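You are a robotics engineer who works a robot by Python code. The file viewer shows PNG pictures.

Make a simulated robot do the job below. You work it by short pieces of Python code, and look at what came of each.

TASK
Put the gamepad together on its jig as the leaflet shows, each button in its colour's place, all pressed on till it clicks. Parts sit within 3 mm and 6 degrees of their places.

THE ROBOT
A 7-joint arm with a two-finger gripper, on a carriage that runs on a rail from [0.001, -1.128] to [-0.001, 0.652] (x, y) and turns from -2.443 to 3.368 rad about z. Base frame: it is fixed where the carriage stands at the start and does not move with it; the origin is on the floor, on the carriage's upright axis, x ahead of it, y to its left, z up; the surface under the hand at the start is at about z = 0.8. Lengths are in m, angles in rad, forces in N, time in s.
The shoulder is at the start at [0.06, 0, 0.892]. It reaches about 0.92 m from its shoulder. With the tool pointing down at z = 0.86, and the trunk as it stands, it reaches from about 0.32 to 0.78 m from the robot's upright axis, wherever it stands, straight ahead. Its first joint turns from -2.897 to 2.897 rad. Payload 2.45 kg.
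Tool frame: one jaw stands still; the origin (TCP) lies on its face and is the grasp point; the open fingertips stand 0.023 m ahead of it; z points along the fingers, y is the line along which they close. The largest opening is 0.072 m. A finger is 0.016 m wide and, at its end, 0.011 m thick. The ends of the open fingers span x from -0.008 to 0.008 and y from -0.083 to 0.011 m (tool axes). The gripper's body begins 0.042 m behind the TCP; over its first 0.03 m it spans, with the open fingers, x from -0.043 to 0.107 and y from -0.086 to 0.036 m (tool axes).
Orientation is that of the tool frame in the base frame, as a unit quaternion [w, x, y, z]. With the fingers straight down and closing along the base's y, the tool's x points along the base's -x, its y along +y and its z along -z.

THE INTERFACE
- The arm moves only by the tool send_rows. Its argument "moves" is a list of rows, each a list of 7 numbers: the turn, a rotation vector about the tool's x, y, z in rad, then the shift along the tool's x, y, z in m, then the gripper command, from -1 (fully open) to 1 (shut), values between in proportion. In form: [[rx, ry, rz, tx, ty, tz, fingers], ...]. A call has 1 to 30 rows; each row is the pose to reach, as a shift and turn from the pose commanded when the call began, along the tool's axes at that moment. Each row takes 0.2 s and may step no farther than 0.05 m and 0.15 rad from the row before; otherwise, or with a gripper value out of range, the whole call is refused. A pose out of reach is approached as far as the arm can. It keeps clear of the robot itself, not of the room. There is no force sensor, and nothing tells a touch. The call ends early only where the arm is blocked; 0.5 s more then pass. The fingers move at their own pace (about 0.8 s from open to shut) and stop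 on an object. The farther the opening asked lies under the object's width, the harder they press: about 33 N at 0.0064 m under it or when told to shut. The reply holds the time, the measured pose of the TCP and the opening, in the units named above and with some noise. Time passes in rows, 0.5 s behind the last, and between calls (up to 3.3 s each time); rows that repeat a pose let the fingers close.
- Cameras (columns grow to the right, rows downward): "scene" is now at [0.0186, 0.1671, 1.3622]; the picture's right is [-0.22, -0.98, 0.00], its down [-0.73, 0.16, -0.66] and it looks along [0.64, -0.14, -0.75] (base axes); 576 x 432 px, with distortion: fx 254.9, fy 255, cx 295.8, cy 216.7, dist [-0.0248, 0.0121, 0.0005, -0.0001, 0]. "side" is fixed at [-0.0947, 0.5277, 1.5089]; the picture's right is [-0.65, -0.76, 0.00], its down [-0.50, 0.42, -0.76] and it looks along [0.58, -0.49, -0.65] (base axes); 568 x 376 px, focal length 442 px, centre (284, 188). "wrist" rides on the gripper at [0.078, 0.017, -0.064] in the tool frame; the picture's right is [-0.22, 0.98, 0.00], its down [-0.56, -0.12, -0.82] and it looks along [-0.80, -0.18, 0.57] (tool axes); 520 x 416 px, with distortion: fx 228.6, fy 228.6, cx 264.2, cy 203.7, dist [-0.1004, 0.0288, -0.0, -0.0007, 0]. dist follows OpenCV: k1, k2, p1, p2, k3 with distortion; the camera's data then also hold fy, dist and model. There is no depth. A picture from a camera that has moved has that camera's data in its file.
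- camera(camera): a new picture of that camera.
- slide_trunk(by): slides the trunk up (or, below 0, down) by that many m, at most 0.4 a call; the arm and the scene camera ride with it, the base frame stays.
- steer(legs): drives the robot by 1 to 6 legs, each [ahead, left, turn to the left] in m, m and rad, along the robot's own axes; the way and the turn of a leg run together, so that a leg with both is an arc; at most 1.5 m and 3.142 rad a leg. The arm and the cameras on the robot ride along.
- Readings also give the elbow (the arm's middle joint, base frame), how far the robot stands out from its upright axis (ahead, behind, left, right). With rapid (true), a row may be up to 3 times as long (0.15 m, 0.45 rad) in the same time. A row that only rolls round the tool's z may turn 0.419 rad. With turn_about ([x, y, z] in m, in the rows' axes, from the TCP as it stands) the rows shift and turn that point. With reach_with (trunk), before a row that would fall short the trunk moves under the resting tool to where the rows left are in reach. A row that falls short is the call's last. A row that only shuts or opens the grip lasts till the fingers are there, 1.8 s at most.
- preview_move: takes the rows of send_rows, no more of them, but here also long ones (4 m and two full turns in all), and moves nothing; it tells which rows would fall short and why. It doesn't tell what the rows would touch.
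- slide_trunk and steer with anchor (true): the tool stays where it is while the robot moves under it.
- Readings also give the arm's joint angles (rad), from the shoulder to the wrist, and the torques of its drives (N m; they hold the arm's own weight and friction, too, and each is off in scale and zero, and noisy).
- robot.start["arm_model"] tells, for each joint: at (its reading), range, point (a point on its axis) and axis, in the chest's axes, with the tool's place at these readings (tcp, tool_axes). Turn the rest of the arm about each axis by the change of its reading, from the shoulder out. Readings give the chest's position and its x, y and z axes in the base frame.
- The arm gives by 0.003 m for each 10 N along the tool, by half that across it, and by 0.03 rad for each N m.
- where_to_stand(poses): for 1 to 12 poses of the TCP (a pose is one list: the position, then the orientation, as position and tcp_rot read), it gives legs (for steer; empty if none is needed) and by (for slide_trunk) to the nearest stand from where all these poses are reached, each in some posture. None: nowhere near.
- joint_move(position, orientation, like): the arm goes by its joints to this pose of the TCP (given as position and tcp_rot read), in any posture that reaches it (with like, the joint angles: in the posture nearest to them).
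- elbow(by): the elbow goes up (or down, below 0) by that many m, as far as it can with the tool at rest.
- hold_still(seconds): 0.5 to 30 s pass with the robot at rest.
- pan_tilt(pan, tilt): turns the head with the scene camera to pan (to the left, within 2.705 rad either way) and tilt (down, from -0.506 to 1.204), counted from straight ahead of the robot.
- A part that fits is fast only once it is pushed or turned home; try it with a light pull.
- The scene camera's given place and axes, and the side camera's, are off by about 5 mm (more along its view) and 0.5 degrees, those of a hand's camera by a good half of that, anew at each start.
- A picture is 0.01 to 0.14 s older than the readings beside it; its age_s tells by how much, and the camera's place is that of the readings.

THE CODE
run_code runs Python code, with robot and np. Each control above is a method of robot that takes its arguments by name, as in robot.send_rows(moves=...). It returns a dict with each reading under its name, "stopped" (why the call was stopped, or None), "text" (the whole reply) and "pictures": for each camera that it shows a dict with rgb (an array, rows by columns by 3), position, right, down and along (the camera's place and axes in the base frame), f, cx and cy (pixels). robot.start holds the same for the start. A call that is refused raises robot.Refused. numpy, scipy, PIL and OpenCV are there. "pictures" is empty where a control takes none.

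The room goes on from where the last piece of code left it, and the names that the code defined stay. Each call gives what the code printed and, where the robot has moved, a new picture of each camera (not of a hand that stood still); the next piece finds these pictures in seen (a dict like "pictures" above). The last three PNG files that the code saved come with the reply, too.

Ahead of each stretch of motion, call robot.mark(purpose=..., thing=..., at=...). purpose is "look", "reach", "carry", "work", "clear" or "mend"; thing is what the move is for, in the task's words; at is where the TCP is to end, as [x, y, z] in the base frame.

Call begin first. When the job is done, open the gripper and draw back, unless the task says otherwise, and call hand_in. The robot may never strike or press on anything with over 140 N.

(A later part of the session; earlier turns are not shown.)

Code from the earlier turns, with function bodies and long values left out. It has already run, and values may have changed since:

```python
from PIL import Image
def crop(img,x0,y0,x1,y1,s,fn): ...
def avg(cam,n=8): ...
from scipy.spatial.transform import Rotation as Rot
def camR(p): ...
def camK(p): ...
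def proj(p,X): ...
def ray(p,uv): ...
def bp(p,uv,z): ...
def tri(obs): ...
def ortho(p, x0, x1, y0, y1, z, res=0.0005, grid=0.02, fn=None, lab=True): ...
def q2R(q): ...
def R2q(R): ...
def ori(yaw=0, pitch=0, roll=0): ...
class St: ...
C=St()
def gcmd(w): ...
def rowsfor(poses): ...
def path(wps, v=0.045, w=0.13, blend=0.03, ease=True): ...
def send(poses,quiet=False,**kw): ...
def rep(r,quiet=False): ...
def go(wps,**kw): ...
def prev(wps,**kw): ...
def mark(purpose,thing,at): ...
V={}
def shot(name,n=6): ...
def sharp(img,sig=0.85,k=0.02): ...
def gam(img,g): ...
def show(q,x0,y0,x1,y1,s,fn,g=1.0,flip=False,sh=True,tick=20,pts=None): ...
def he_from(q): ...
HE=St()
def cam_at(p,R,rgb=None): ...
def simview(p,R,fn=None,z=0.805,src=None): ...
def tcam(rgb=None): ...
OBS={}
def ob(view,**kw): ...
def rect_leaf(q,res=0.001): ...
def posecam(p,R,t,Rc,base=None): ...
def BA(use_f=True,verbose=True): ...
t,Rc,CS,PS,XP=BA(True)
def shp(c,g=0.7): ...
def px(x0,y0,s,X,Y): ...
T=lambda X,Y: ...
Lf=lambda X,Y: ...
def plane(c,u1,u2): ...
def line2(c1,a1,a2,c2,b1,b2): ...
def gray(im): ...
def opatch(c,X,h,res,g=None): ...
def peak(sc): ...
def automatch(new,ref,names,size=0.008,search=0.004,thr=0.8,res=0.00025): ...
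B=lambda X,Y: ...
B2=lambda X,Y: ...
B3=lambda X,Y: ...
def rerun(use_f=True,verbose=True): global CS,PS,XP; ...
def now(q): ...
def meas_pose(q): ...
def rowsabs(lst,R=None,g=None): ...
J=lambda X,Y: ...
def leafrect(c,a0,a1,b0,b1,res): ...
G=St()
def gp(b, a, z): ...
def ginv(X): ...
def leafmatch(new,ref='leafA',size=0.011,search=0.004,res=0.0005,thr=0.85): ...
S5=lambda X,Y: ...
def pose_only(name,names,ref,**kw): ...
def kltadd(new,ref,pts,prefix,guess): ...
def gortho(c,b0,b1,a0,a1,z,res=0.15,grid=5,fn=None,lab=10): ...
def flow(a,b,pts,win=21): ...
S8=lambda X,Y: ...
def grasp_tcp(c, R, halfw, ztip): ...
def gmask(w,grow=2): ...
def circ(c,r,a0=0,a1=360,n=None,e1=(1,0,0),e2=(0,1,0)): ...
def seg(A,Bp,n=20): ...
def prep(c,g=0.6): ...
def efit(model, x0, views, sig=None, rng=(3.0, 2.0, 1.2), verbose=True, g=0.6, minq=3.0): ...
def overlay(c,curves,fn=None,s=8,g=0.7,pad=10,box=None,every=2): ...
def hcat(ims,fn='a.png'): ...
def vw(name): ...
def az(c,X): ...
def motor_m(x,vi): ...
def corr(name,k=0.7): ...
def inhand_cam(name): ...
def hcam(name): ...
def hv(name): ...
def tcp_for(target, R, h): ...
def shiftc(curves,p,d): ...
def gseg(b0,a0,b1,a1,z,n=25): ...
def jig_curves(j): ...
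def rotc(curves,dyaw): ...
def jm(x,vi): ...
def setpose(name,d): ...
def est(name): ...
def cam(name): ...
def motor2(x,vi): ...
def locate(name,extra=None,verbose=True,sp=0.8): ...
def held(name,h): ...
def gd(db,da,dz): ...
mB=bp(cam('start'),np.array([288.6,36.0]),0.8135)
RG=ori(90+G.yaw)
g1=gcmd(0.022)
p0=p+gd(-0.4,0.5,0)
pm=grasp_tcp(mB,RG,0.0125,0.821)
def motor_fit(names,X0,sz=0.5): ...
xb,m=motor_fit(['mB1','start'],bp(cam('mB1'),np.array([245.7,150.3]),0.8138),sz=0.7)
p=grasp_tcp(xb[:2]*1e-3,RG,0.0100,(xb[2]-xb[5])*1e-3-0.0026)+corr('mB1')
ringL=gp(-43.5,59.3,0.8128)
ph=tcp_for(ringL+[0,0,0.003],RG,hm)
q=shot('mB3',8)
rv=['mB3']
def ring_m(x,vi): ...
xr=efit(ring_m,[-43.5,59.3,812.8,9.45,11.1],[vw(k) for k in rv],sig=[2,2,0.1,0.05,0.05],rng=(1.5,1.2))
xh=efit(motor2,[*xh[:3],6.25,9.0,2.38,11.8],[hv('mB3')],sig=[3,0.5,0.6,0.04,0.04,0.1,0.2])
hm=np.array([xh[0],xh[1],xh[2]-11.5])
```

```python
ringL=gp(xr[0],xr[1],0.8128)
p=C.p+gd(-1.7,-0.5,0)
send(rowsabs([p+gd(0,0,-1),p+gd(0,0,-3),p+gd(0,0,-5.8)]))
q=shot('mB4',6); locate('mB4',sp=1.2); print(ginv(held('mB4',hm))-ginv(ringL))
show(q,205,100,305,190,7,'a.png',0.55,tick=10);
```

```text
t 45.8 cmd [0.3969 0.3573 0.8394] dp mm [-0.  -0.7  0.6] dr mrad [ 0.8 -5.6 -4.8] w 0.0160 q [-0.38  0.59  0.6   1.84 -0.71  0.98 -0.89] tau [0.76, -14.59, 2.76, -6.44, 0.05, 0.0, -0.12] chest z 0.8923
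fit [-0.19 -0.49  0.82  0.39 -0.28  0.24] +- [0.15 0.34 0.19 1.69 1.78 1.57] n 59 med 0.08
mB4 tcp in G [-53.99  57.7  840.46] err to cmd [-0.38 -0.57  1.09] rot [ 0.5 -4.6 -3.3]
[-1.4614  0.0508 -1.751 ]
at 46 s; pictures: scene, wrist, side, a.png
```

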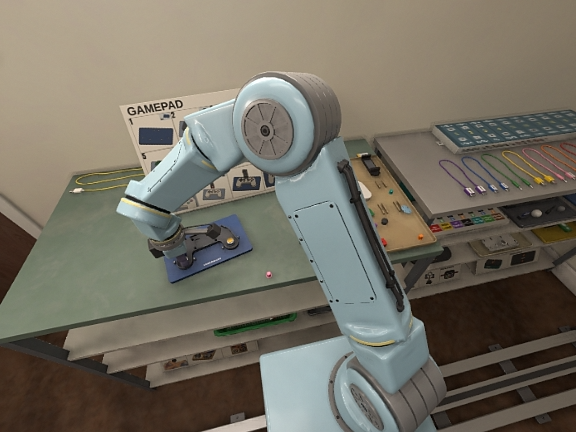

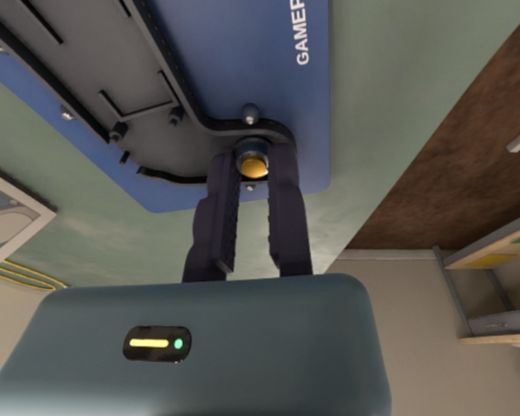

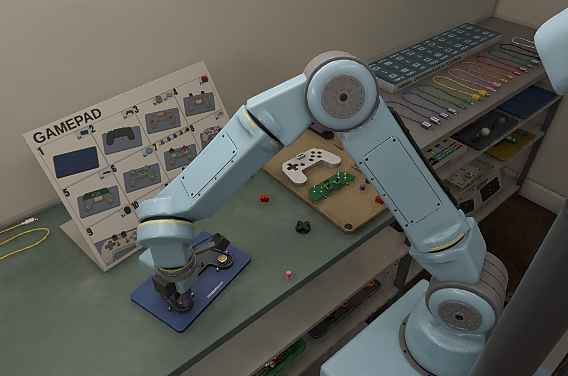

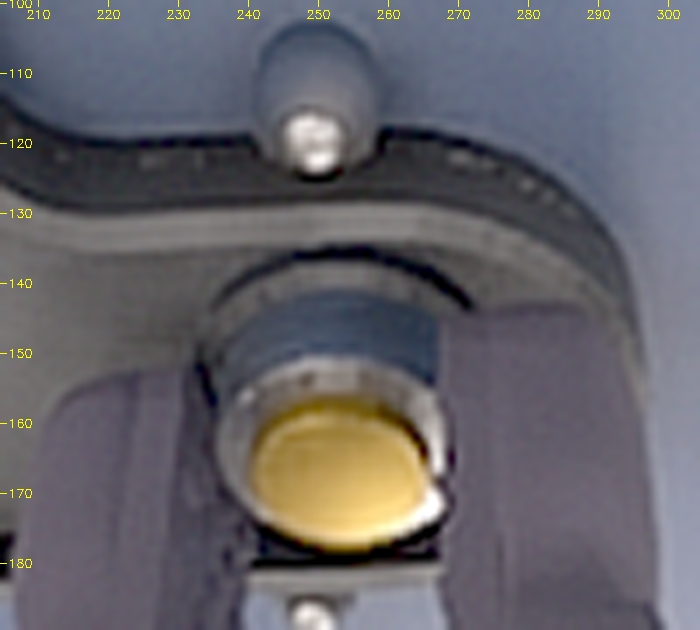

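```python
mark('work','motor',C.p)
p0=C.p+gd(0.7,0,0)
send(rowsabs([p0+gd(0,0,-3),p0+gd(0,0,-7)]))
mark('clear','motor',p0+[0,0,0.04])
g1=gcmd(0.022)
send(rowsabs([p0+gd(0,0,-2),p0+gd(0,0,0),[*(p0+gd(0,0,0.2)),g1],[*(p0+gd(-0.8,0,2)),g1],[*(p0+gd(-1,0,15)),g1],[*(p0+gd(8,-15,32)),g1],[*(p0+gd(22,-48,40)),g1],[*(p0+gd(25,-62,40)),g1]]))
q=shot('mB5',8); locate('mB5',sp=1.2)
show(q,120,0,400,240,4,'a.png',0.6);
a=show(V['trayA'],50,0,140,55,8,None,0.7,tick=10); b=show(V['start'],235,180,270,200,16,None,0.8,tick=5); c=show(V['side'],290,110,325,135,14,None,0.7,tick=5)
hcat([a,np.vstack([b,np.pad(c,((0,0),(0,70),(0,0)))])],'b.png')
```

```text
t 46.3 cmd [0.3976 0.3575 0.8324] dp mm [-0.7 -0.9  7.5] dr mrad [-1.7 -8.8 -4.8] w 0.0160 q [-0.39  0.6   0.6   1.84 -0.71  0.98 -0.89] tau [-0.29, -8.06, -0.04, -3.16, -0.27, -1.01, -0.07] chest z 0.8936
t 48.6 cmd [0.4383 0.3045 0.8794] dp mm [ 0.3 -0.2 -0.3] dr mrad [ 0.4 -2.8  4. ] w 0.0222 q [-0.23  0.53  0.63  1.82 -0.67  1.08 -1.11] tau [0.13, -15.24, 2.12, -7.79, -0.11, -0.01, -0.08] chest z 0.8923
fit [-0.02  0.92 -0.53  0.14 -0.32 -0.92] +- [0.25 0.48 0.15 1.67 1.85 1.34] n 80 med 0.10
mB5 tcp in G [-28.2   -2.85 878.25] err to cmd [-0.29  0.87 -1.11] rot [-0.3 -2.1  3.2]
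at 49 s; pictures: scene, wrist, side, a.png, b.png
```

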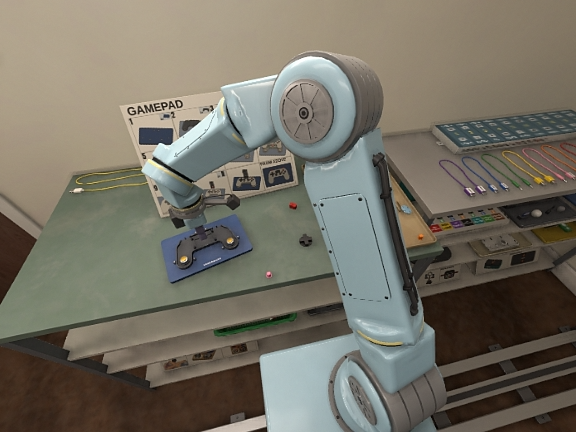

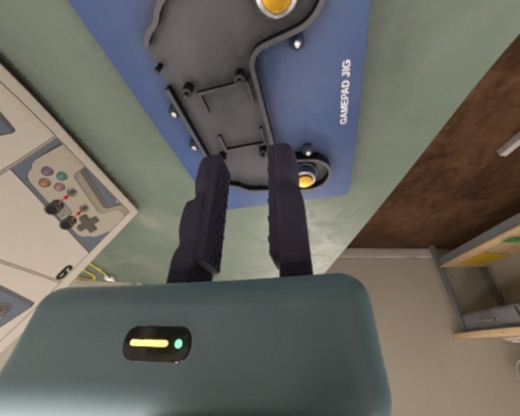

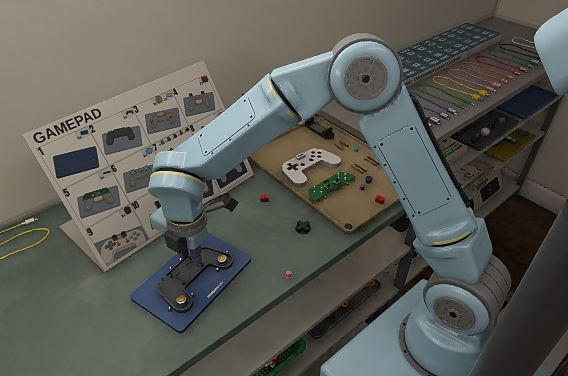

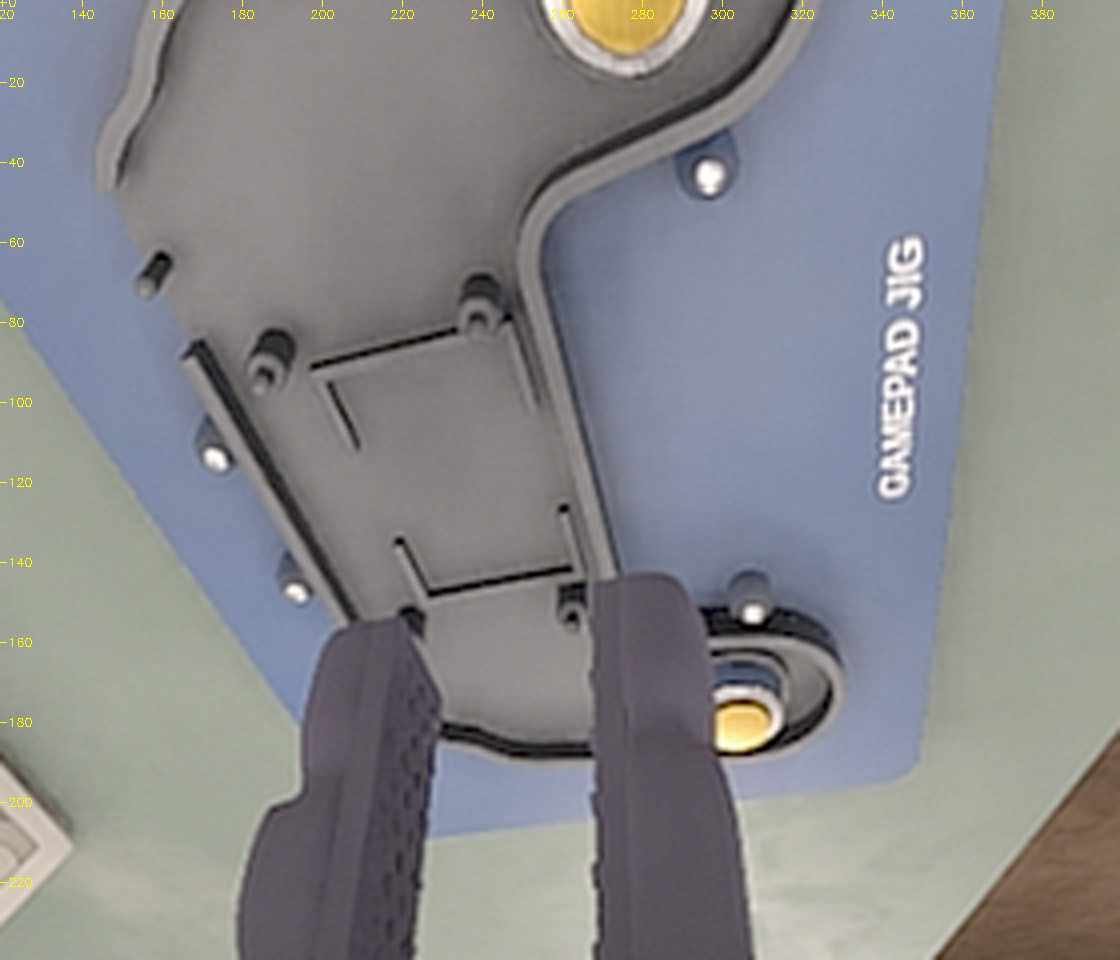

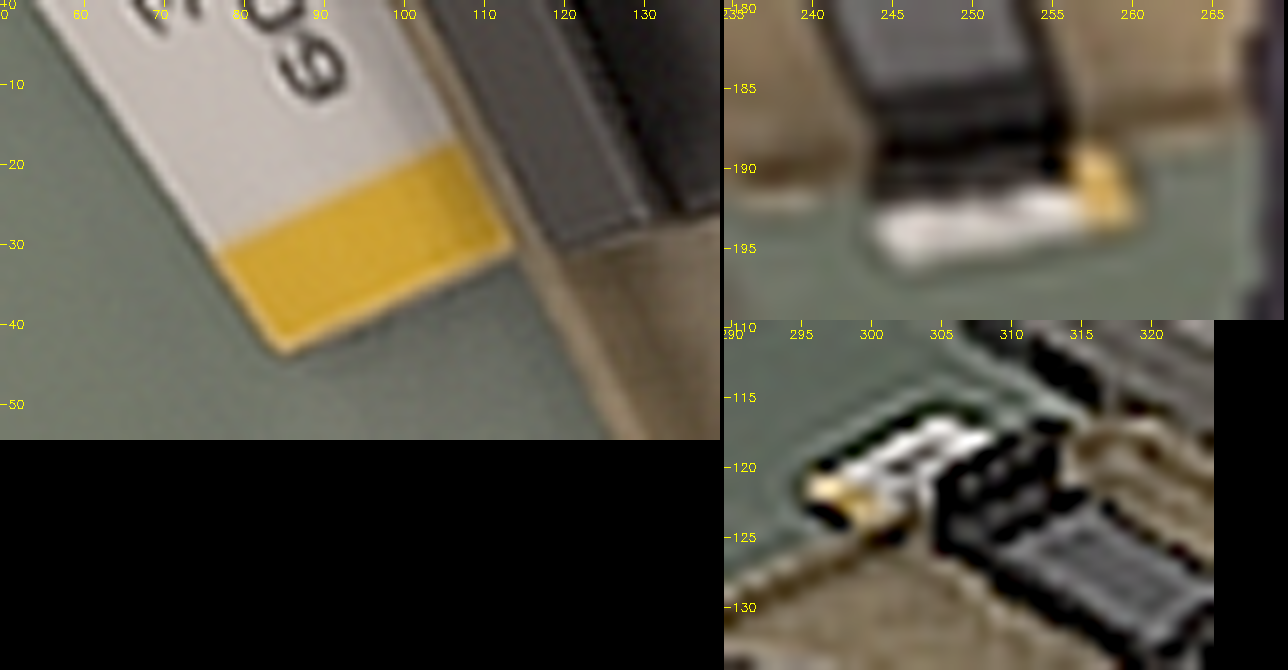

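```python
print('bench corner',*tri([(cam('side'),np.array([230+1058/6-.5,100+348/6-.5])),(cam('scene'),np.array([240+1157/6-.5,130+503/6-.5])),(cam('start'),np.array([130+128/5-.5,460/5-.5]))]))
print('bench far corner',*tri([(cam('side'),np.array([230+435/6-.5,100-2])),(cam('scene'),np.array([240+806/6-.5,130+50/6-.5]))]))
cA=cam('trayA')
for nm,a,b in [('batt corner',px(50,0,8,283,353),px(235,180,16,1135-724,218)),('clip lip corner',px(50,0,8,562,255),None)]:
    print(nm,bp(cA,a,0.805),bp(cA,a,0.82),*(tri([(cA,a),(cam('start'),b)]) if b is not None else ()))
print('batt far edge',bp(cA,np.array([px(50,0,8,40,5),px(50,0,8,275,345)]),0.805),'end',bp(cA,np.array([px(50,0,8,300,348),px(50,0,8,510,248)]),0.805))
print('other end',bp(cam('start'),px(235,180,16,900-724,266),0.805))
R0=ori(0)
prev([([0.52,0.0,0.92],ori(50),None),([0.725,-0.218,0.885],R0,None),([0.735,-0.220,0.825],R0,None)])
gortho(shp(cam('mB5'),0.6),-30,30,-50,50,0.8128,0.08,grid=2.5,fn='a.png',lab=5);
```

```text
bench corner [ 0.4255 -0.3375  0.7968] [array([ 0.33, -0.08]), array([-0.55,  0.1 ]), array([-0.27,  0.26])]
bench far corner [ 0.8436 -0.3378  0.7969] [array([0.05, 0.5 ]), array([ 0.07, -0.41])]
batt corner [ 0.7434 -0.2214  0.805 ] [ 0.732  -0.2206  0.82  ] [ 0.743  -0.2214  0.8055] [array([0.  , 0.01]), array([-0., -0.])]
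clip lip corner [ 0.7176 -0.2214  0.805 ] [ 0.7087 -0.2206  0.82  ]
batt far edge [[ 0.745  -0.2419  0.805 ]
 [ 0.7436 -0.222   0.805 ]] end [[ 0.7418 -0.2214  0.805 ]
 [ 0.7213 -0.2228  0.805 ]]
other end [ 0.7479 -0.2641  0.805 ]
17 every row is in reach
at 49 s; pictures: scene, wrist, side, a.png
```

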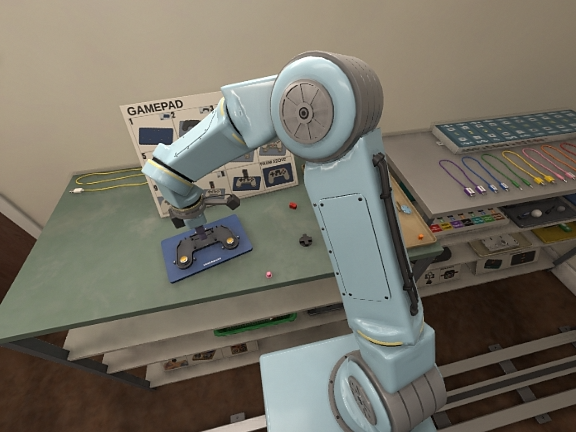

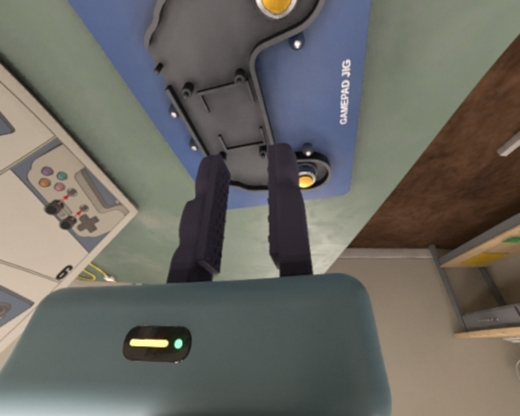

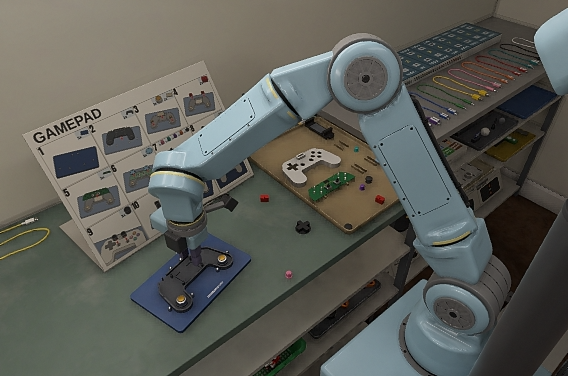

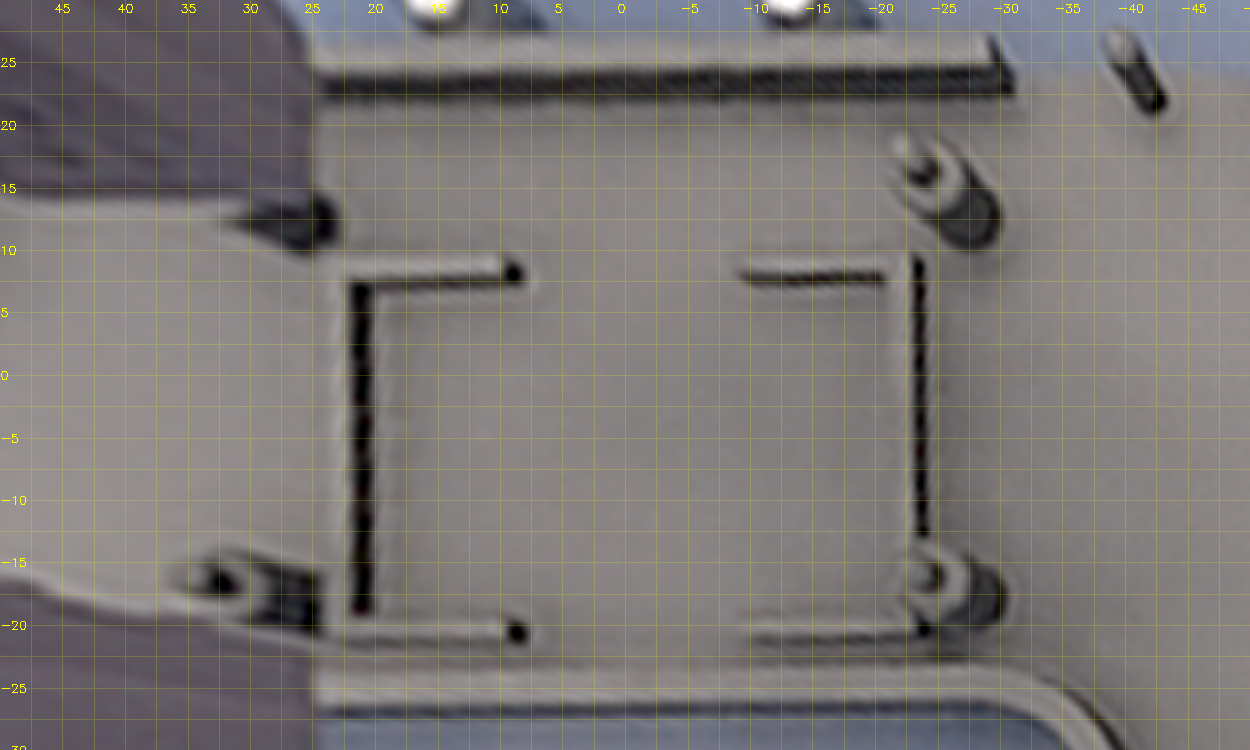

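```python
Rb=ori(4); cb=np.array([0.7318,-0.2432])
pb_=grasp_tcp(cb+[0.0042,0.0003],Rb,0.0245,0.822)
mark('reach','battery',grasp_tcp(cb+[0.0042,0.0003],Rb,0.022,0.802))
go([([0.52,0.0,0.915],ori(50),None),(pb_+[-0.005,0,0.035],Rb,gcmd(0.050)),(pb_+[0,0,0.006],Rb,None)],blend=0.05)
send(rowsabs([pb_+[0,0,0.003],pb_]))
q=shot('bt1',8); now(q)
show(q,130,0,330,220,5,'a.png',0.6,tick=10);
```

```text
t 52.4 cmd [ 0.7343 -0.2185  0.851 ] dp mm [ 0.  -2.   0.1] dr mrad [-2.1  3.9 -1.8] w 0.0498 q [ 0.33  1.14  0.07  0.53 -0.62  1.78 -0.92] tau [0.83, -24.76, -0.55, -8.46, -0.05, -0.13, -0.01] chest z 0.892
t 53.2 cmd [ 0.7343 -0.2185  0.845 ] dp mm [ 0.3 -1.  -0.8] dr mrad [ 1.9  4.1 -1.8] w 0.0498 q [ 0.33  1.13  0.08  0.56 -0.61  1.74 -0.9 ] tau [0.61, -24.94, -0.84, -8.81, -0.1, -0.14, -0.04] chest z 0.892
picture reading dp [ 0.8  0.  -0.5] dr [-0.1  3.5  1.9]
at 53 s; pictures: scene, wrist, side, a.png
```

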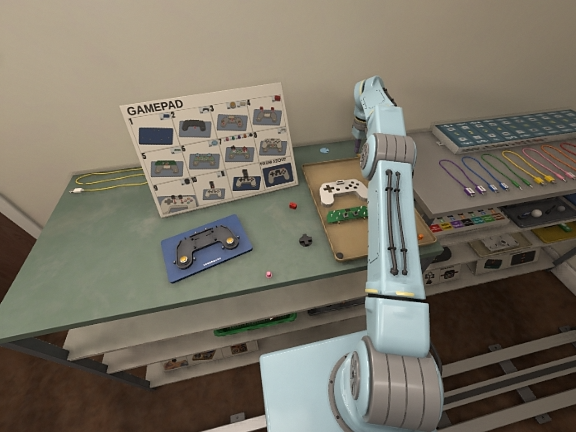

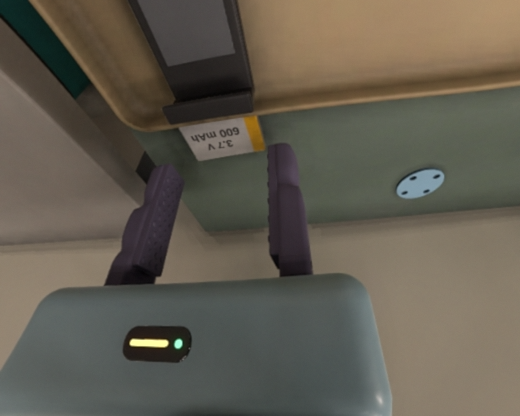

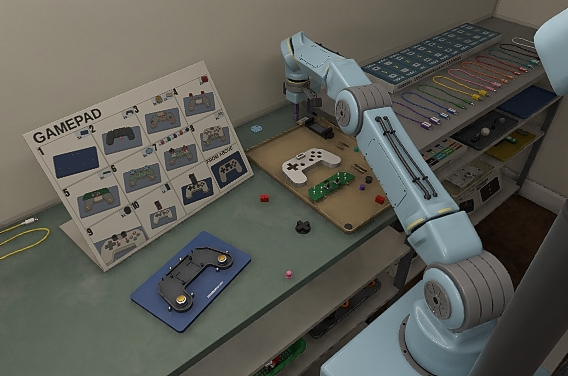

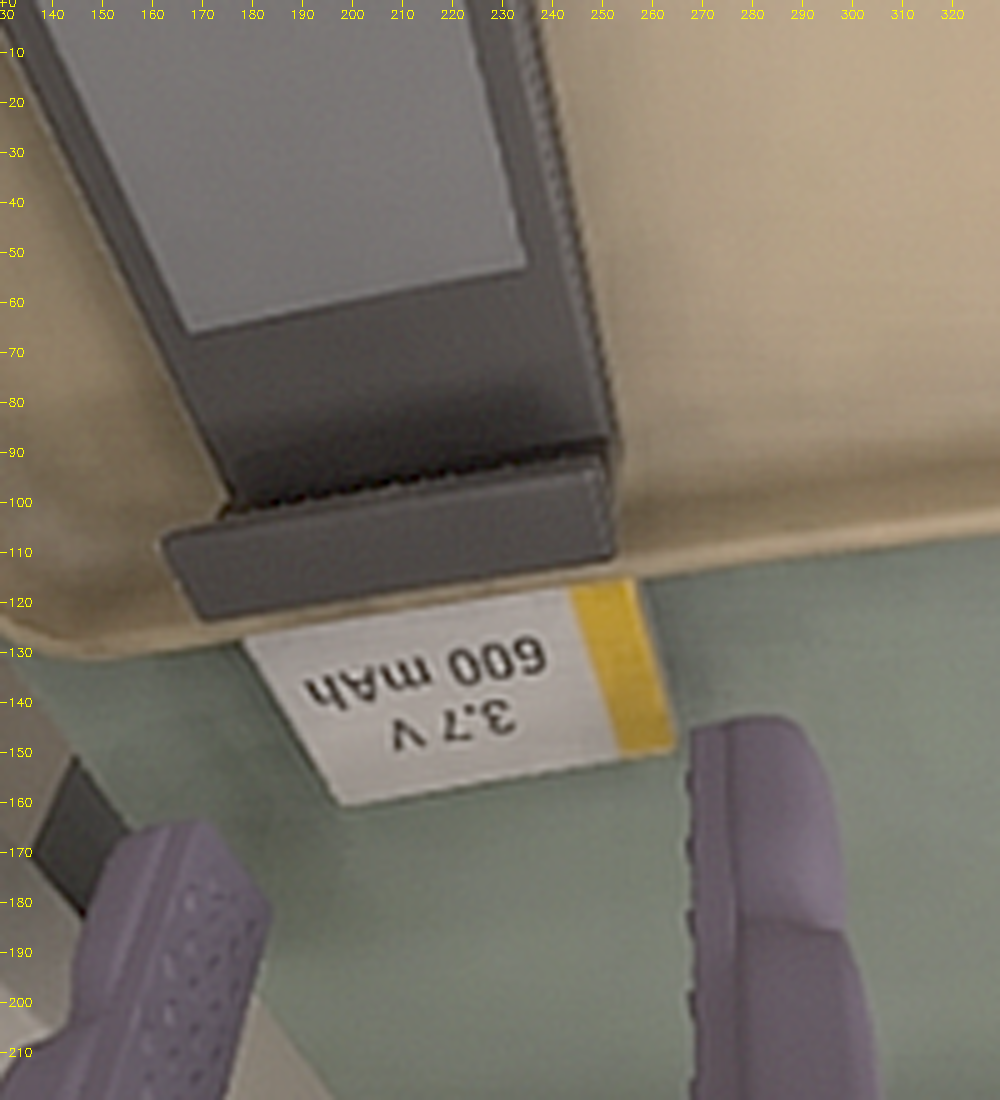

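```python
Bt=lambda X,Y:px(130,0,5,X,Y)
ob('bt1',bcorn=Bt(677,750),bsix=Bt(529,657)); ob('trayA',bcorn=px(50,0,8,283,355),bsix=px(50,0,8,313,72))
XP['bsix']=bp(cam('trayA'),OBS['bsix']['trayA'],0.8055)
automatch('bt1','bs1',['pad1','pad2','pad3','pad4'],size=0.004,search=0.003)
rerun(verbose=False); print(HE.t,PS['bt1'][0]-V['bt1']['cp'],XP['bcorn'],XP['bsix'],[XP['pad%d'%i] for i in (1,2,3,4)])
def rect(c,yaw,hx,hy,n=20,m=0.12):
    R=Rot.from_euler('z',yaw,degrees=True).as_matrix(); c=np.array(c,float); P_=lambda x,y:(c+R@np.array([x,y,0]))*1e-3
    k=1-m
    return [seg(P_(hx,-hy*k),P_(hx,hy*k),n),seg(P_(-hx*k,hy),P_(hx*k,hy),n),seg(P_(-hx*k,-hy),P_(hx*k,-hy),n),seg(P_(-hx,-hy*k),P_(-hx,hy*k),n)]
def bat_m(x,vi):
    r=rect(x[:3],x[3],13,x[4]); return [r[0],r[1][5:],r[2][5:]]
xb=efit(bat_m,[731.8,-243.2,805.5,4,21],[vw('bt1'),vw('trayA')],sig=[5,5,2,5,2])
overlay(cam('bt1'),bat_m(xb,0),'a.png',s=6);
```

```text
{'pad1': (0.98, array([0.1, 0.6])), 'pad2': (0.99, array([0.1, 0.8])), 'pad3': (0.99, array([0.3, 0.8])), 'pad4': (0.99, array([0.4, 0.9]))}
[ 0.0782  0.0149 -0.0605] [ 0.0007 -0.0002 -0.0006] [ 0.7375 -0.221   0.8124] [ 0.7246 -0.2341  0.8108] [array([ 0.7872, -0.1226,  0.801 ]), array([ 0.7877, -0.1055,  0.801 ]), array([ 0.8047, -0.1059,  0.8009]), array([ 0.8043, -0.1229,  0.801 ])]
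fit [ 729.92 -242.41  807.58    3.19   20.55] +- [0.93 0.34 1.08 0.4  0.27] n 71 med 0.06
at 53 s; pictures: a.png
```

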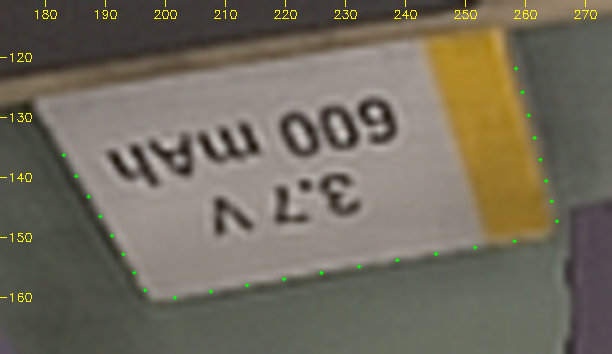

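```python
OBS.pop('bcorn');OBS.pop('bsix'); rerun(verbose=False)
xb=efit(bat_m,[731.5,-242.6,805.5,3.5,21],[vw('bt1')],sig=[5,5,0.7,5,0.1])
Rb=ori(xb[3]); cb=xb[:2]*1e-3+(Rb@np.array([-0.004,0,0]))[:2]
p=grasp_tcp(cb,Rb,0.0225,xb[2]*1e-3-0.003)+corr('bt1',0.5); print(p,corr('bt1',1))
send(rowsabs([p+[0,0,0.012],p+[0,0,0.004],p,[*p,1.0]],R=Rb))
q=shot('bt2',8); now(q)
def bat_h(x,vi):
    r=rect(x[:3],x[3],13,x[4]); return [r[0],r[1][:8],r[2][:8]]
print(ortho(shp(hcam('bt2'),0.7),-0.03,0.02,-0.055,0.015,-0.020,0.0001,0.005,'a.png').shape)
```

```text
fit [ 731.8  -243.56  805.19    3.24   20.97] +- [0.42 0.17 0.46 0.48 0.09] n 48 med 0.06
[ 0.7343 -0.2207  0.8254] [-0.0004  0.0004  0.0005]
t 55.1 cmd [ 0.7343 -0.2207  0.8254] dp mm [ 2.4  0.3 -0.8] dr mrad [1.9 4.1 5.5] w 0.0408 q [ 0.34  1.15  0.08  0.59 -0.59  1.68 -0.86] tau [0.78, -25.16, -0.78, -8.72, -0.1, -0.11, -0.11] chest z 0.8919
picture reading dp [ 1.4  0.  -0.1] dr [2.2 4.5 5.9]
(500, 700, 3)
at 55 s; pictures: scene, wrist, side, a.png
```

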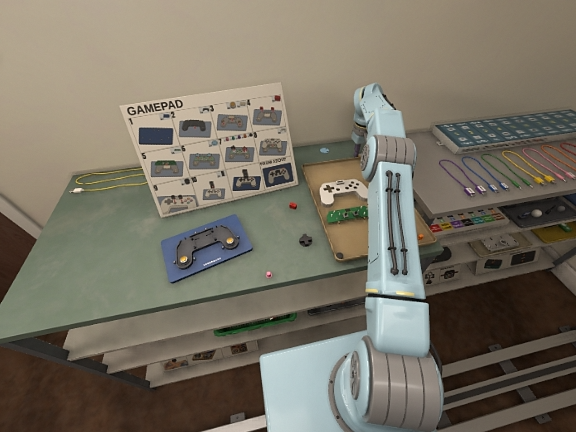

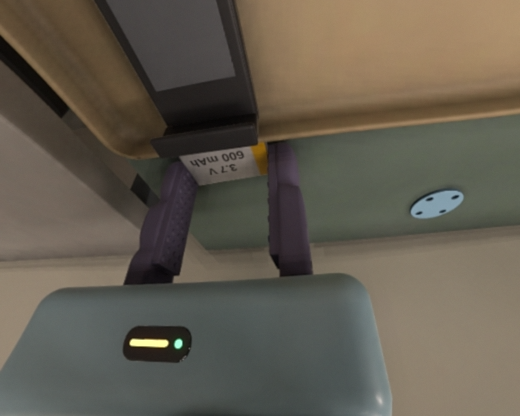

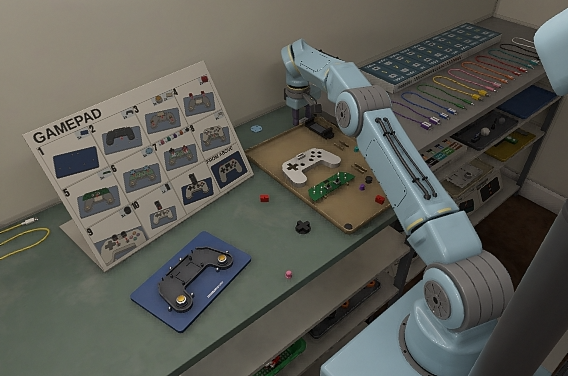

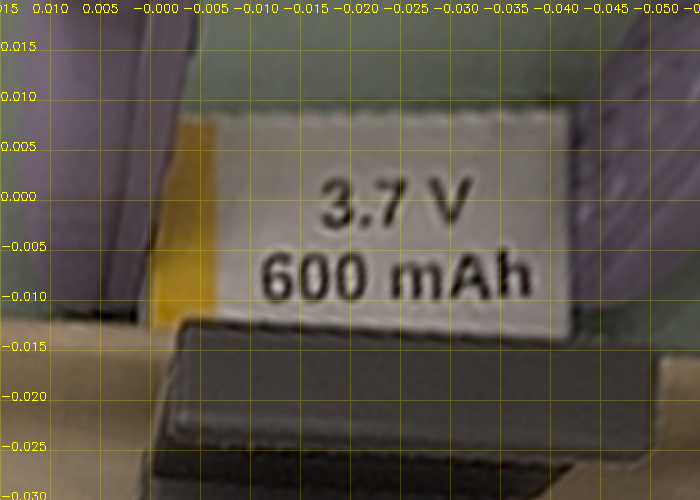

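```python
RB=ori(G.yaw-0.8)
hb=np.array([-4.3,-20.8,-25.7])
ph=tcp_for(gp(-5.7,0.2,0.8168),RB,hb)
mark('carry','battery',tcp_for(gp(-5.7,0.2,0.8105),RB,hb))
ps=path([(C.p+[0.002,0,0.048],None,None),([0.56,0.0,0.90],ori(10),None),(ph+[0,-0.01,0.035],RB,None),(ph+[0,0,0.009],RB,None)],blend=0.035)
send(ps+rowsabs([ph+[0,0,0.005],ph+[0,0,0.002],ph],R=RB))
q=shot('bt3',8); locate('bt3',sp=1.2)
show(q,130,60,330,220,6,'a.png',0.6,tick=10);
```

```text
t 59.6 cmd [0.4575 0.3354 0.8425] dp mm [ 2.  -0.7 -0.8] dr mrad [-2.2  1.7 -2.8] w 0.0408 q [-0.52  0.59  0.26  1.72 -0.46  1.    0.35] tau [1.15, -17.64, 0.47, -6.94, 0.0, 0.0, -0.01] chest z 0.8925
fit [-0.06  0.49 -0.17  0.22 -0.07 -0.42] +- [0.25 0.26 0.12 1.54 1.62 1.52] n 71 med 0.04
bt3 tcp in G [ -0.83  21.02 841.88] err to cmd [ 0.28  0.08 -0.62] rot [-1.   1.  -2.1]
at 60 s; pictures: scene, wrist, side, a.png
```

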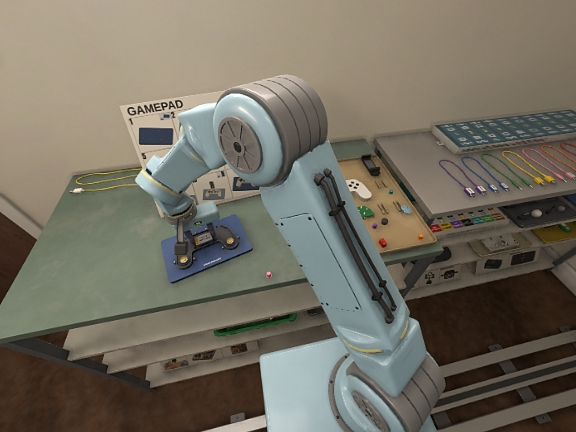

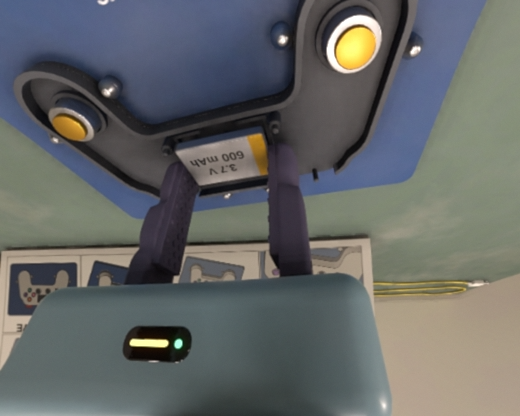

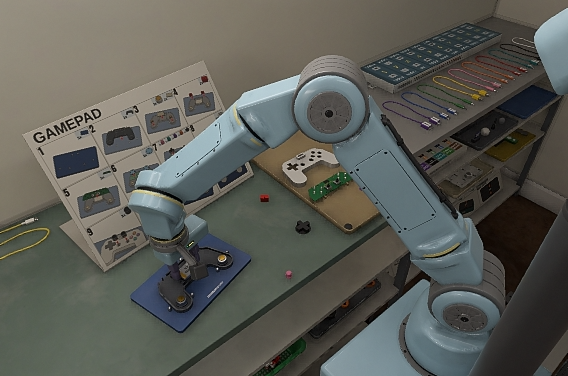

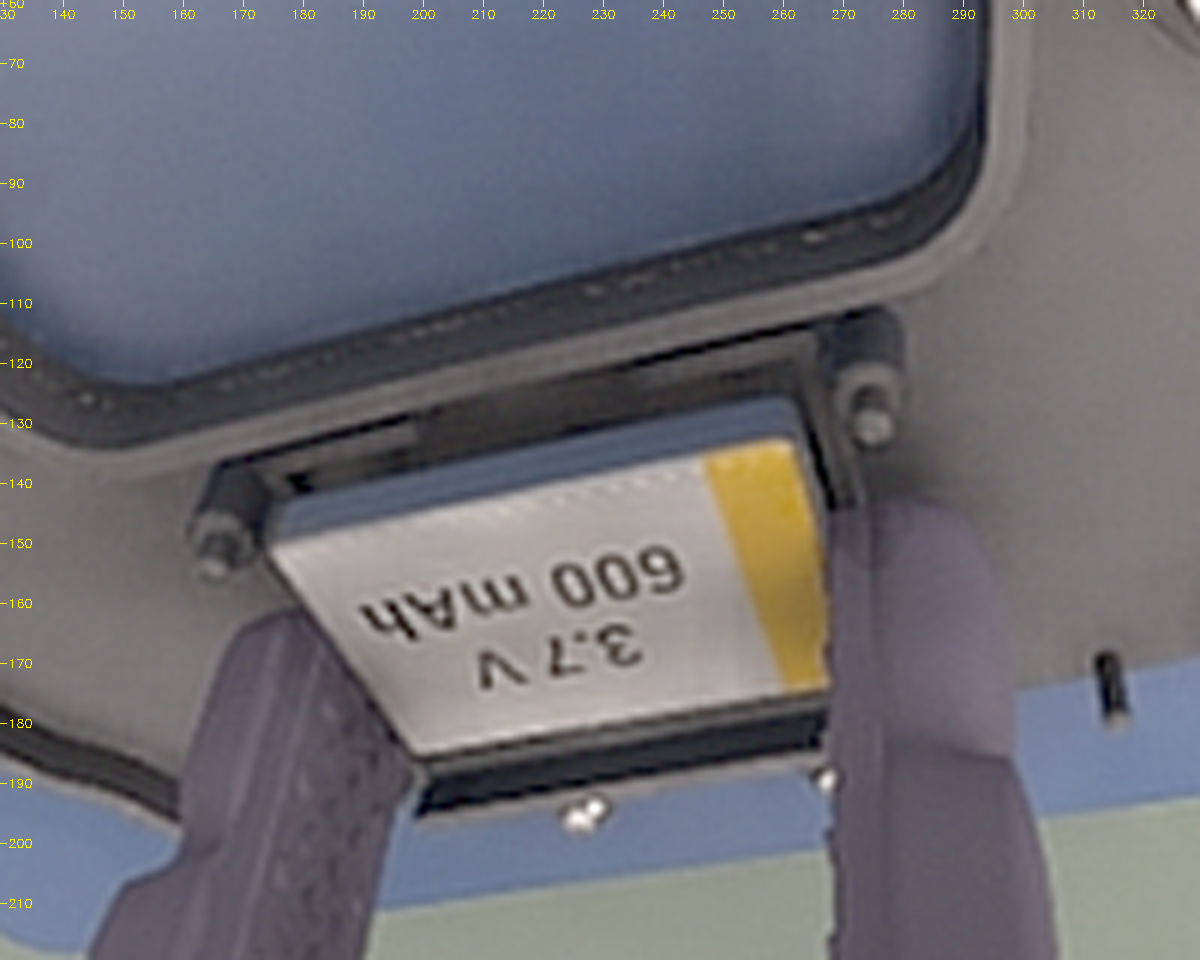

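```python
B3_=lambda X,Y:px(130,60,6,X,Y); M5=lambda X,Y:px(120,0,4,X,Y)
c3,c5=cam('bt3'),cam('mB5')
for nm,a,b in [('postFR tip',B3_(213,569),M5(478,323)),('postFR shoulder',B3_(220,538),M5(479,309)),('postFL tip',B3_(872,427),M5(573,633)),('postFL shoulder',B3_(868,391),M5(572,614)),('rib FL end',B3_(637,386),M5(563,515)),('rib FR end',B3_(416,436),M5(531,416))]:
    X,e=tri([(c3,a),(c5,b)]); print(nm,np.round(ginv(X),1),e)
def bat_h(x,vi):
    r=rect(x[:3],x[3],x[5],x[4]); r2=rect([x[0],x[1],x[2]-x[6]],x[3],x[5],x[4]); return [r[0],r[1][:5],r[2][:6],r[3],r2[3]]
xbh=efit(bat_h,[-4.3,-20.8,-20,0.8,21,13,5.5],[hv('bt3')],sig=[3,0.3,1,3,0.05,1,1])
hb=np.array([xbh[0],xbh[1],xbh[2]-xbh[6]]); print('battery bottom centre',ginv(held('bt3',hb)),'yaw',np.degrees(np.arctan2(-est('bt3')[1][1,0],-est('bt3')[1][0,0]))+xbh[3]-G.yaw)
def sh(x,b,a,z):
    c,s=np.cos(np.radians(x[2])),np.sin(np.radians(x[2])); b=np.asarray(b,float);a=np.asarray(a,float)
    return gp(x[0]+c*b-s*a,x[1]+s*b+c*a,z*1e-3)
def shseg(x,b0,a0,b1,a1,z,n=12): return sh(x,np.linspace(b0,b1,n),np.linspace(a0,a1,n),z)
def pock(x,vi):
    hb_,ha,z,t=x[3],x[4],x[5],x[6]
    if vi==0: return [shseg(x,hb_,10.5,hb_,19,z,8),shseg(x,hb_,-10.5,hb_,-19,z,8),shseg(x,-11,ha,11,ha,z),shseg(x,-6,-ha-t,12,-ha-t,z),shseg(x,-hb_-t,-10.5,-hb_-t,-19,z,8),shseg(x,-hb_-t,10.5,-hb_-t,19,z,8)]
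    return [shseg(x,-hb_-t,-10.5,-hb_-t,-20,z,8),shseg(x,-hb_-t,10.5,-hb_-t,21,z,8),shseg(x,-9,ha,0,ha,z,6)]
xp=efit(pock,[-5.7,0.2,0.5,13.5,21.5,812.8,1.5],[vw('mB5'),vw('bt3')],sig=[2,2,2,0.5,0.5,1,0.3],rng=(1.2,1.0))
hcat([overlay(hcam('bt3'),bat_h(xbh,0),s=5),overlay(c3,pock(xp,1),s=5,every=1,g=0.5),overlay(c5,pock(xp,0),s=5,every=1)])
```

```text
postFR tip [-17.3 -27.3 820.6] [array([-0.62, -0.69]), array([-0.6 ,  0.58])]
postFR shoulder [-17.3 -27.6 817. ] [array([-0.42, -0.47]), array([-0.41,  0.39])]
postFL tip [-18.1  27.3 822. ] [array([0.33, 0.52]), array([ 0.25, -0.28])]
postFL shoulder [-17.9  27.1 817.4] [array([0.28, 0.43]), array([ 0.21, -0.24])]
rib FL end [-20.1   9.5 813.4] [array([-0.22, -0.32]), array([-0.19,  0.19])]
rib FR end [-19.7  -9.  813.3] [array([0.08, 0.11]), array([ 0.08, -0.07])]
fit [ -4.64 -20.7  -19.78   0.91  21.01  13.16   5.15] +- [0.35 0.17 0.38 0.25 0.05 0.09 0.15] n 67 med 0.05
battery bottom centre [ -5.8265   0.3757 816.9804] yaw -0.014215150616543326
fit [ -5.49   0.26   0.61  13.7   21.69 812.9    1.57] +- [0.17 0.17 0.21 0.15 0.15 0.17 0.28] n 77 med 0.07
at 60 s; pictures: a.png
```

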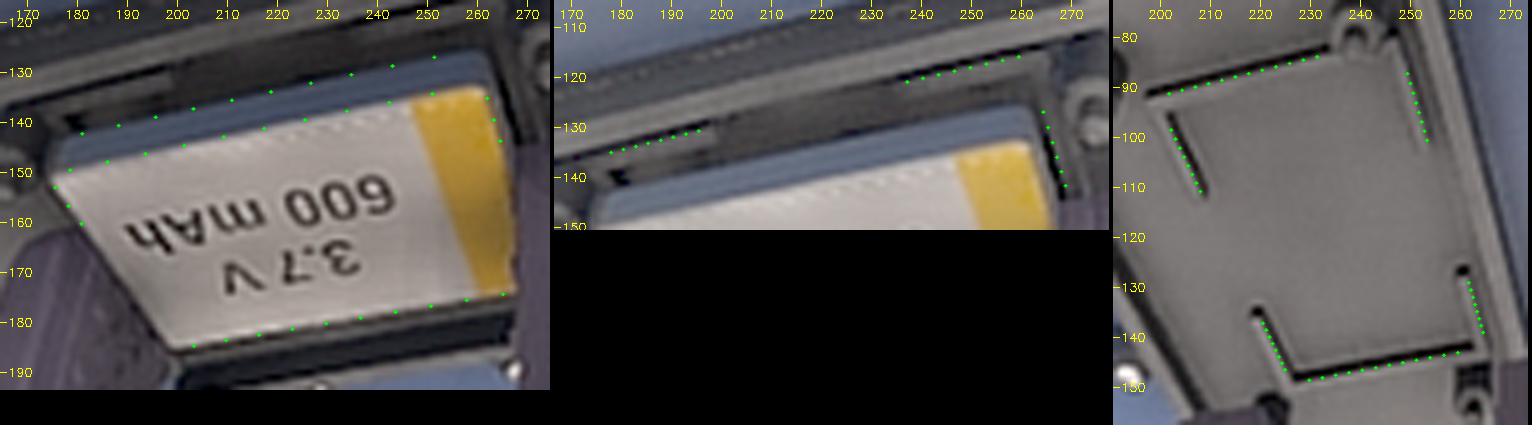

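```python
RB2=ori(G.yaw-0.8+0.6); p=C.p+gd(0.15,-0.1,0)
send(rowsabs([p+gd(0,0,-2),p+gd(0,0,-4.2),p+gd(0,0,-6.4)],R=RB2))
q=shot('bt4',6); locate('bt4',sp=1.2); print(ginv(held('bt4',hb)),flow('bt3','bt4',[(220,160)]))
show(q,130,90,330,220,5,'a.png',0.6,tick=10);
```

```text
t 60.4 cmd [0.4577 0.3354 0.8361] dp mm [ 1.1 -0.9  1.3] dr mrad [0.  0.  0.9] w 0.0408 q [-0.52  0.6   0.26  1.73 -0.46  0.98  0.34] tau [0.04, -15.85, 0.11, -6.58, -0.13, 0.09, -0.03] chest z 0.8925
fit [-0.06  0.49  0.31 -0.33 -0.22  0.17] +- [0.25 0.25 0.11 1.51 1.61 1.5 ] n 71 med 0.06
bt4 tcp in G [ -0.71  20.88 837.29] err to cmd [0.25 0.04 1.19] rot [-0.8  0.4  1.6]
[ -5.3991   0.1702 812.3826] [[-0.01 -0.02]]
at 60 s; pictures: scene, wrist, side, a.png
```

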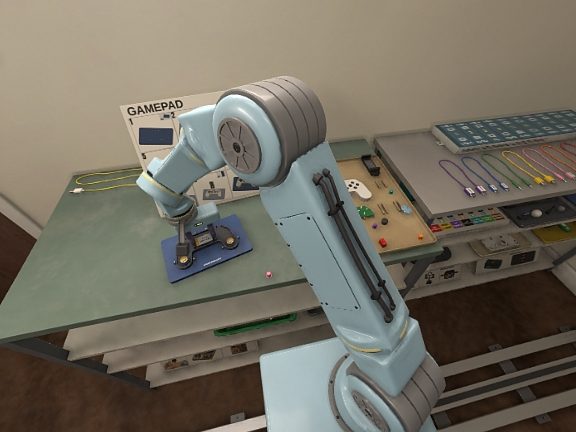

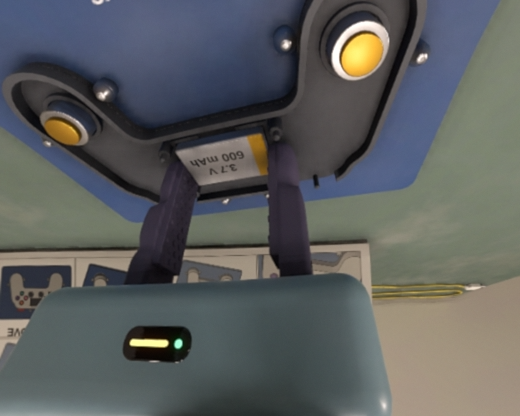

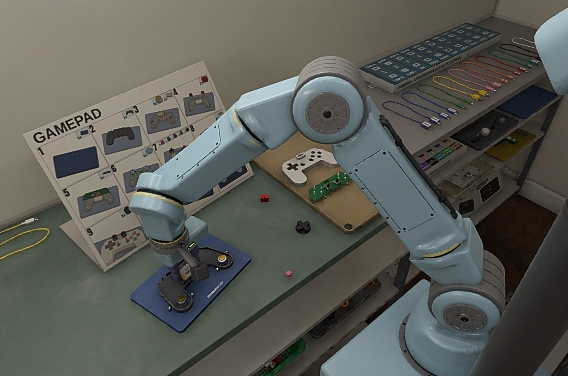

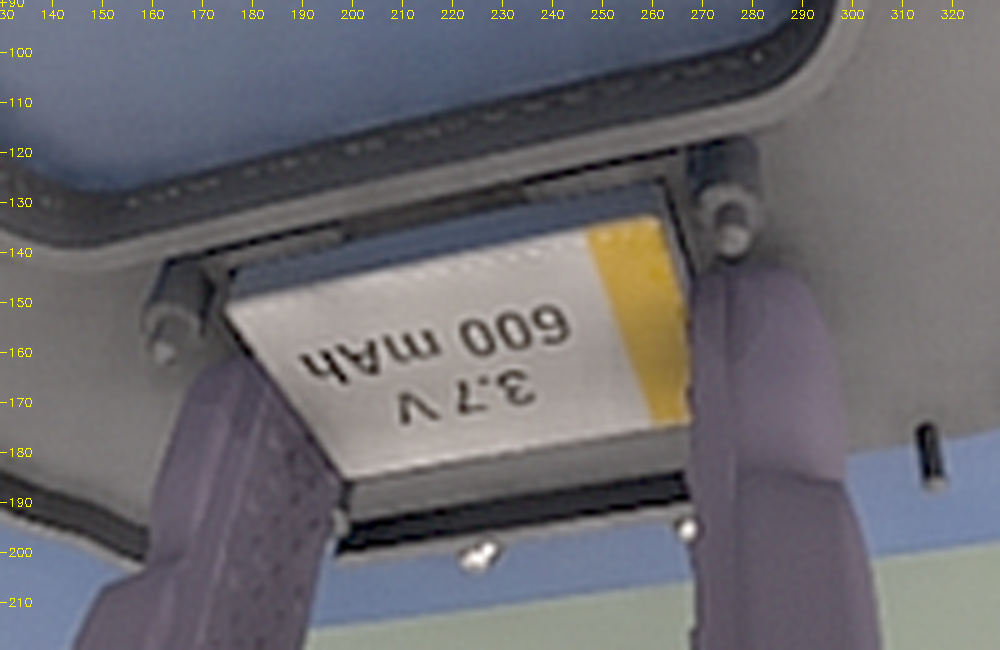

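```python
mark('work','battery',C.p-[0,0,0.002])
send(rowsabs([p+gd(0,0,-8.2),p+gd(0,0,-10.5)],R=RB2))
q=shot('bt5',6); locate('bt5',sp=1.5); print(ginv(held('bt5',hb)),flow('bt3','bt5',[(220,160)]))
show(q,130,90,330,220,5,'a.png',0.6,tick=10);
```

```text
t 61.0 cmd [0.4577 0.3354 0.832 ] dp mm [ 1.  -0.9  5.2] dr mrad [-1.7 -2.2  0.9] w 0.0408 q [-0.52  0.6   0.26  1.73 -0.46  0.98  0.34] tau [0.14, -11.92, -0.48, -4.19, -0.1, -0.12, -0.05] chest z 0.8927
fit [-0.59  1.31 -0.3   0.18  0.02 -0.09] +- [0.25 0.26 0.11 1.52 1.6  1.48] n 71 med 0.05
bt5 tcp in G [ -0.78  20.89 837.12] err to cmd [0.18 0.05 5.12] rot [-1.8 -2.5  1.8]
[ -5.4065   0.1312 812.2354] [[0. 0.]]
at 61 s; pictures: scene, wrist, side, a.png
```

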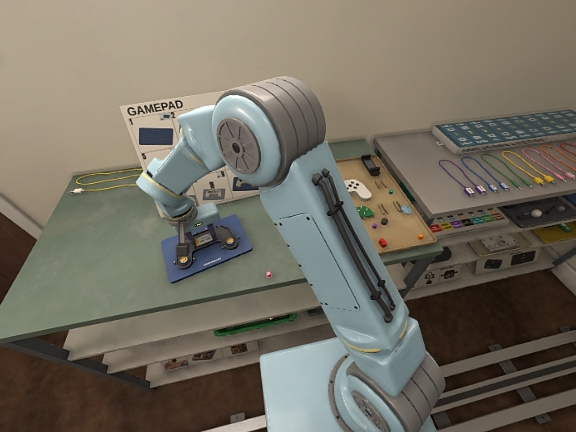

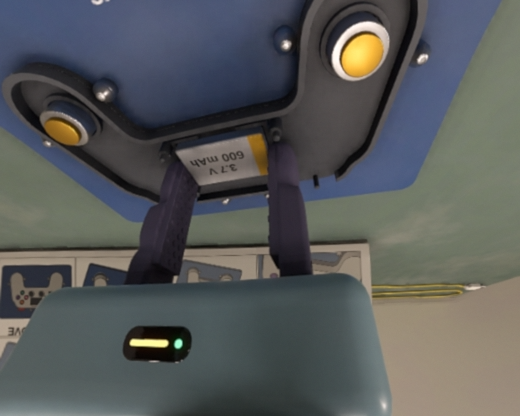

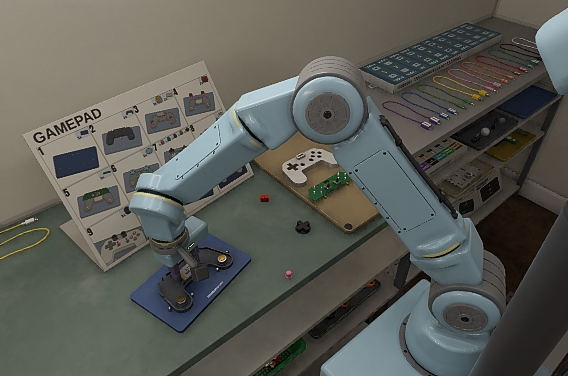

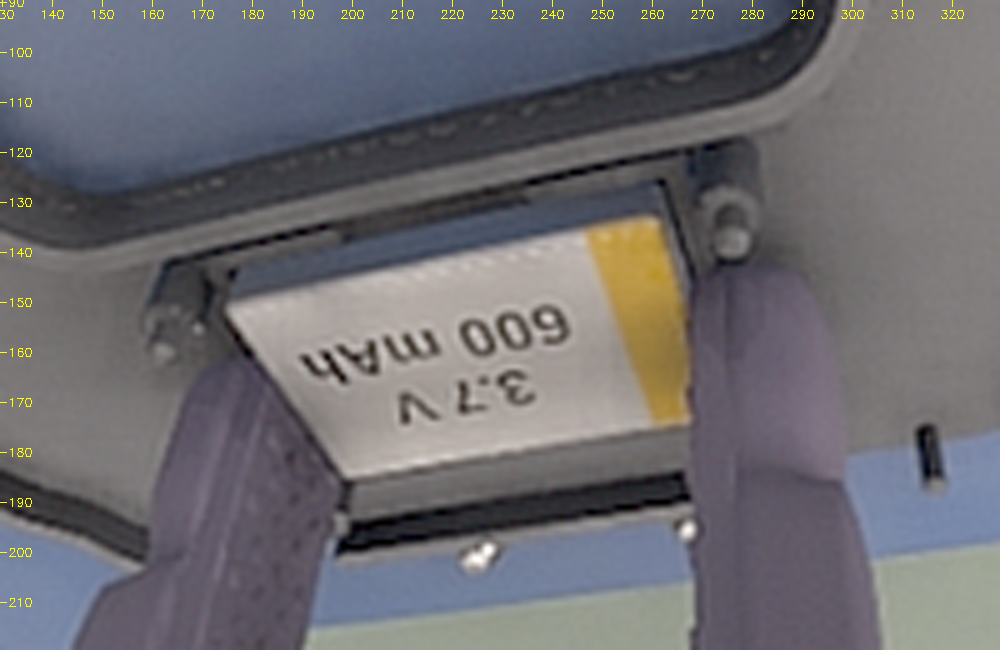

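```python
a=show(V['bt3'],165,115,285,160,13,None,0.5,tick=10); b=show(V['bt5'],165,115,285,160,13,None,0.5,tick=10)
Image.fromarray(np.vstack([a,b])).save('a.png')
```

```text
at 61 s; pictures: a.png
```

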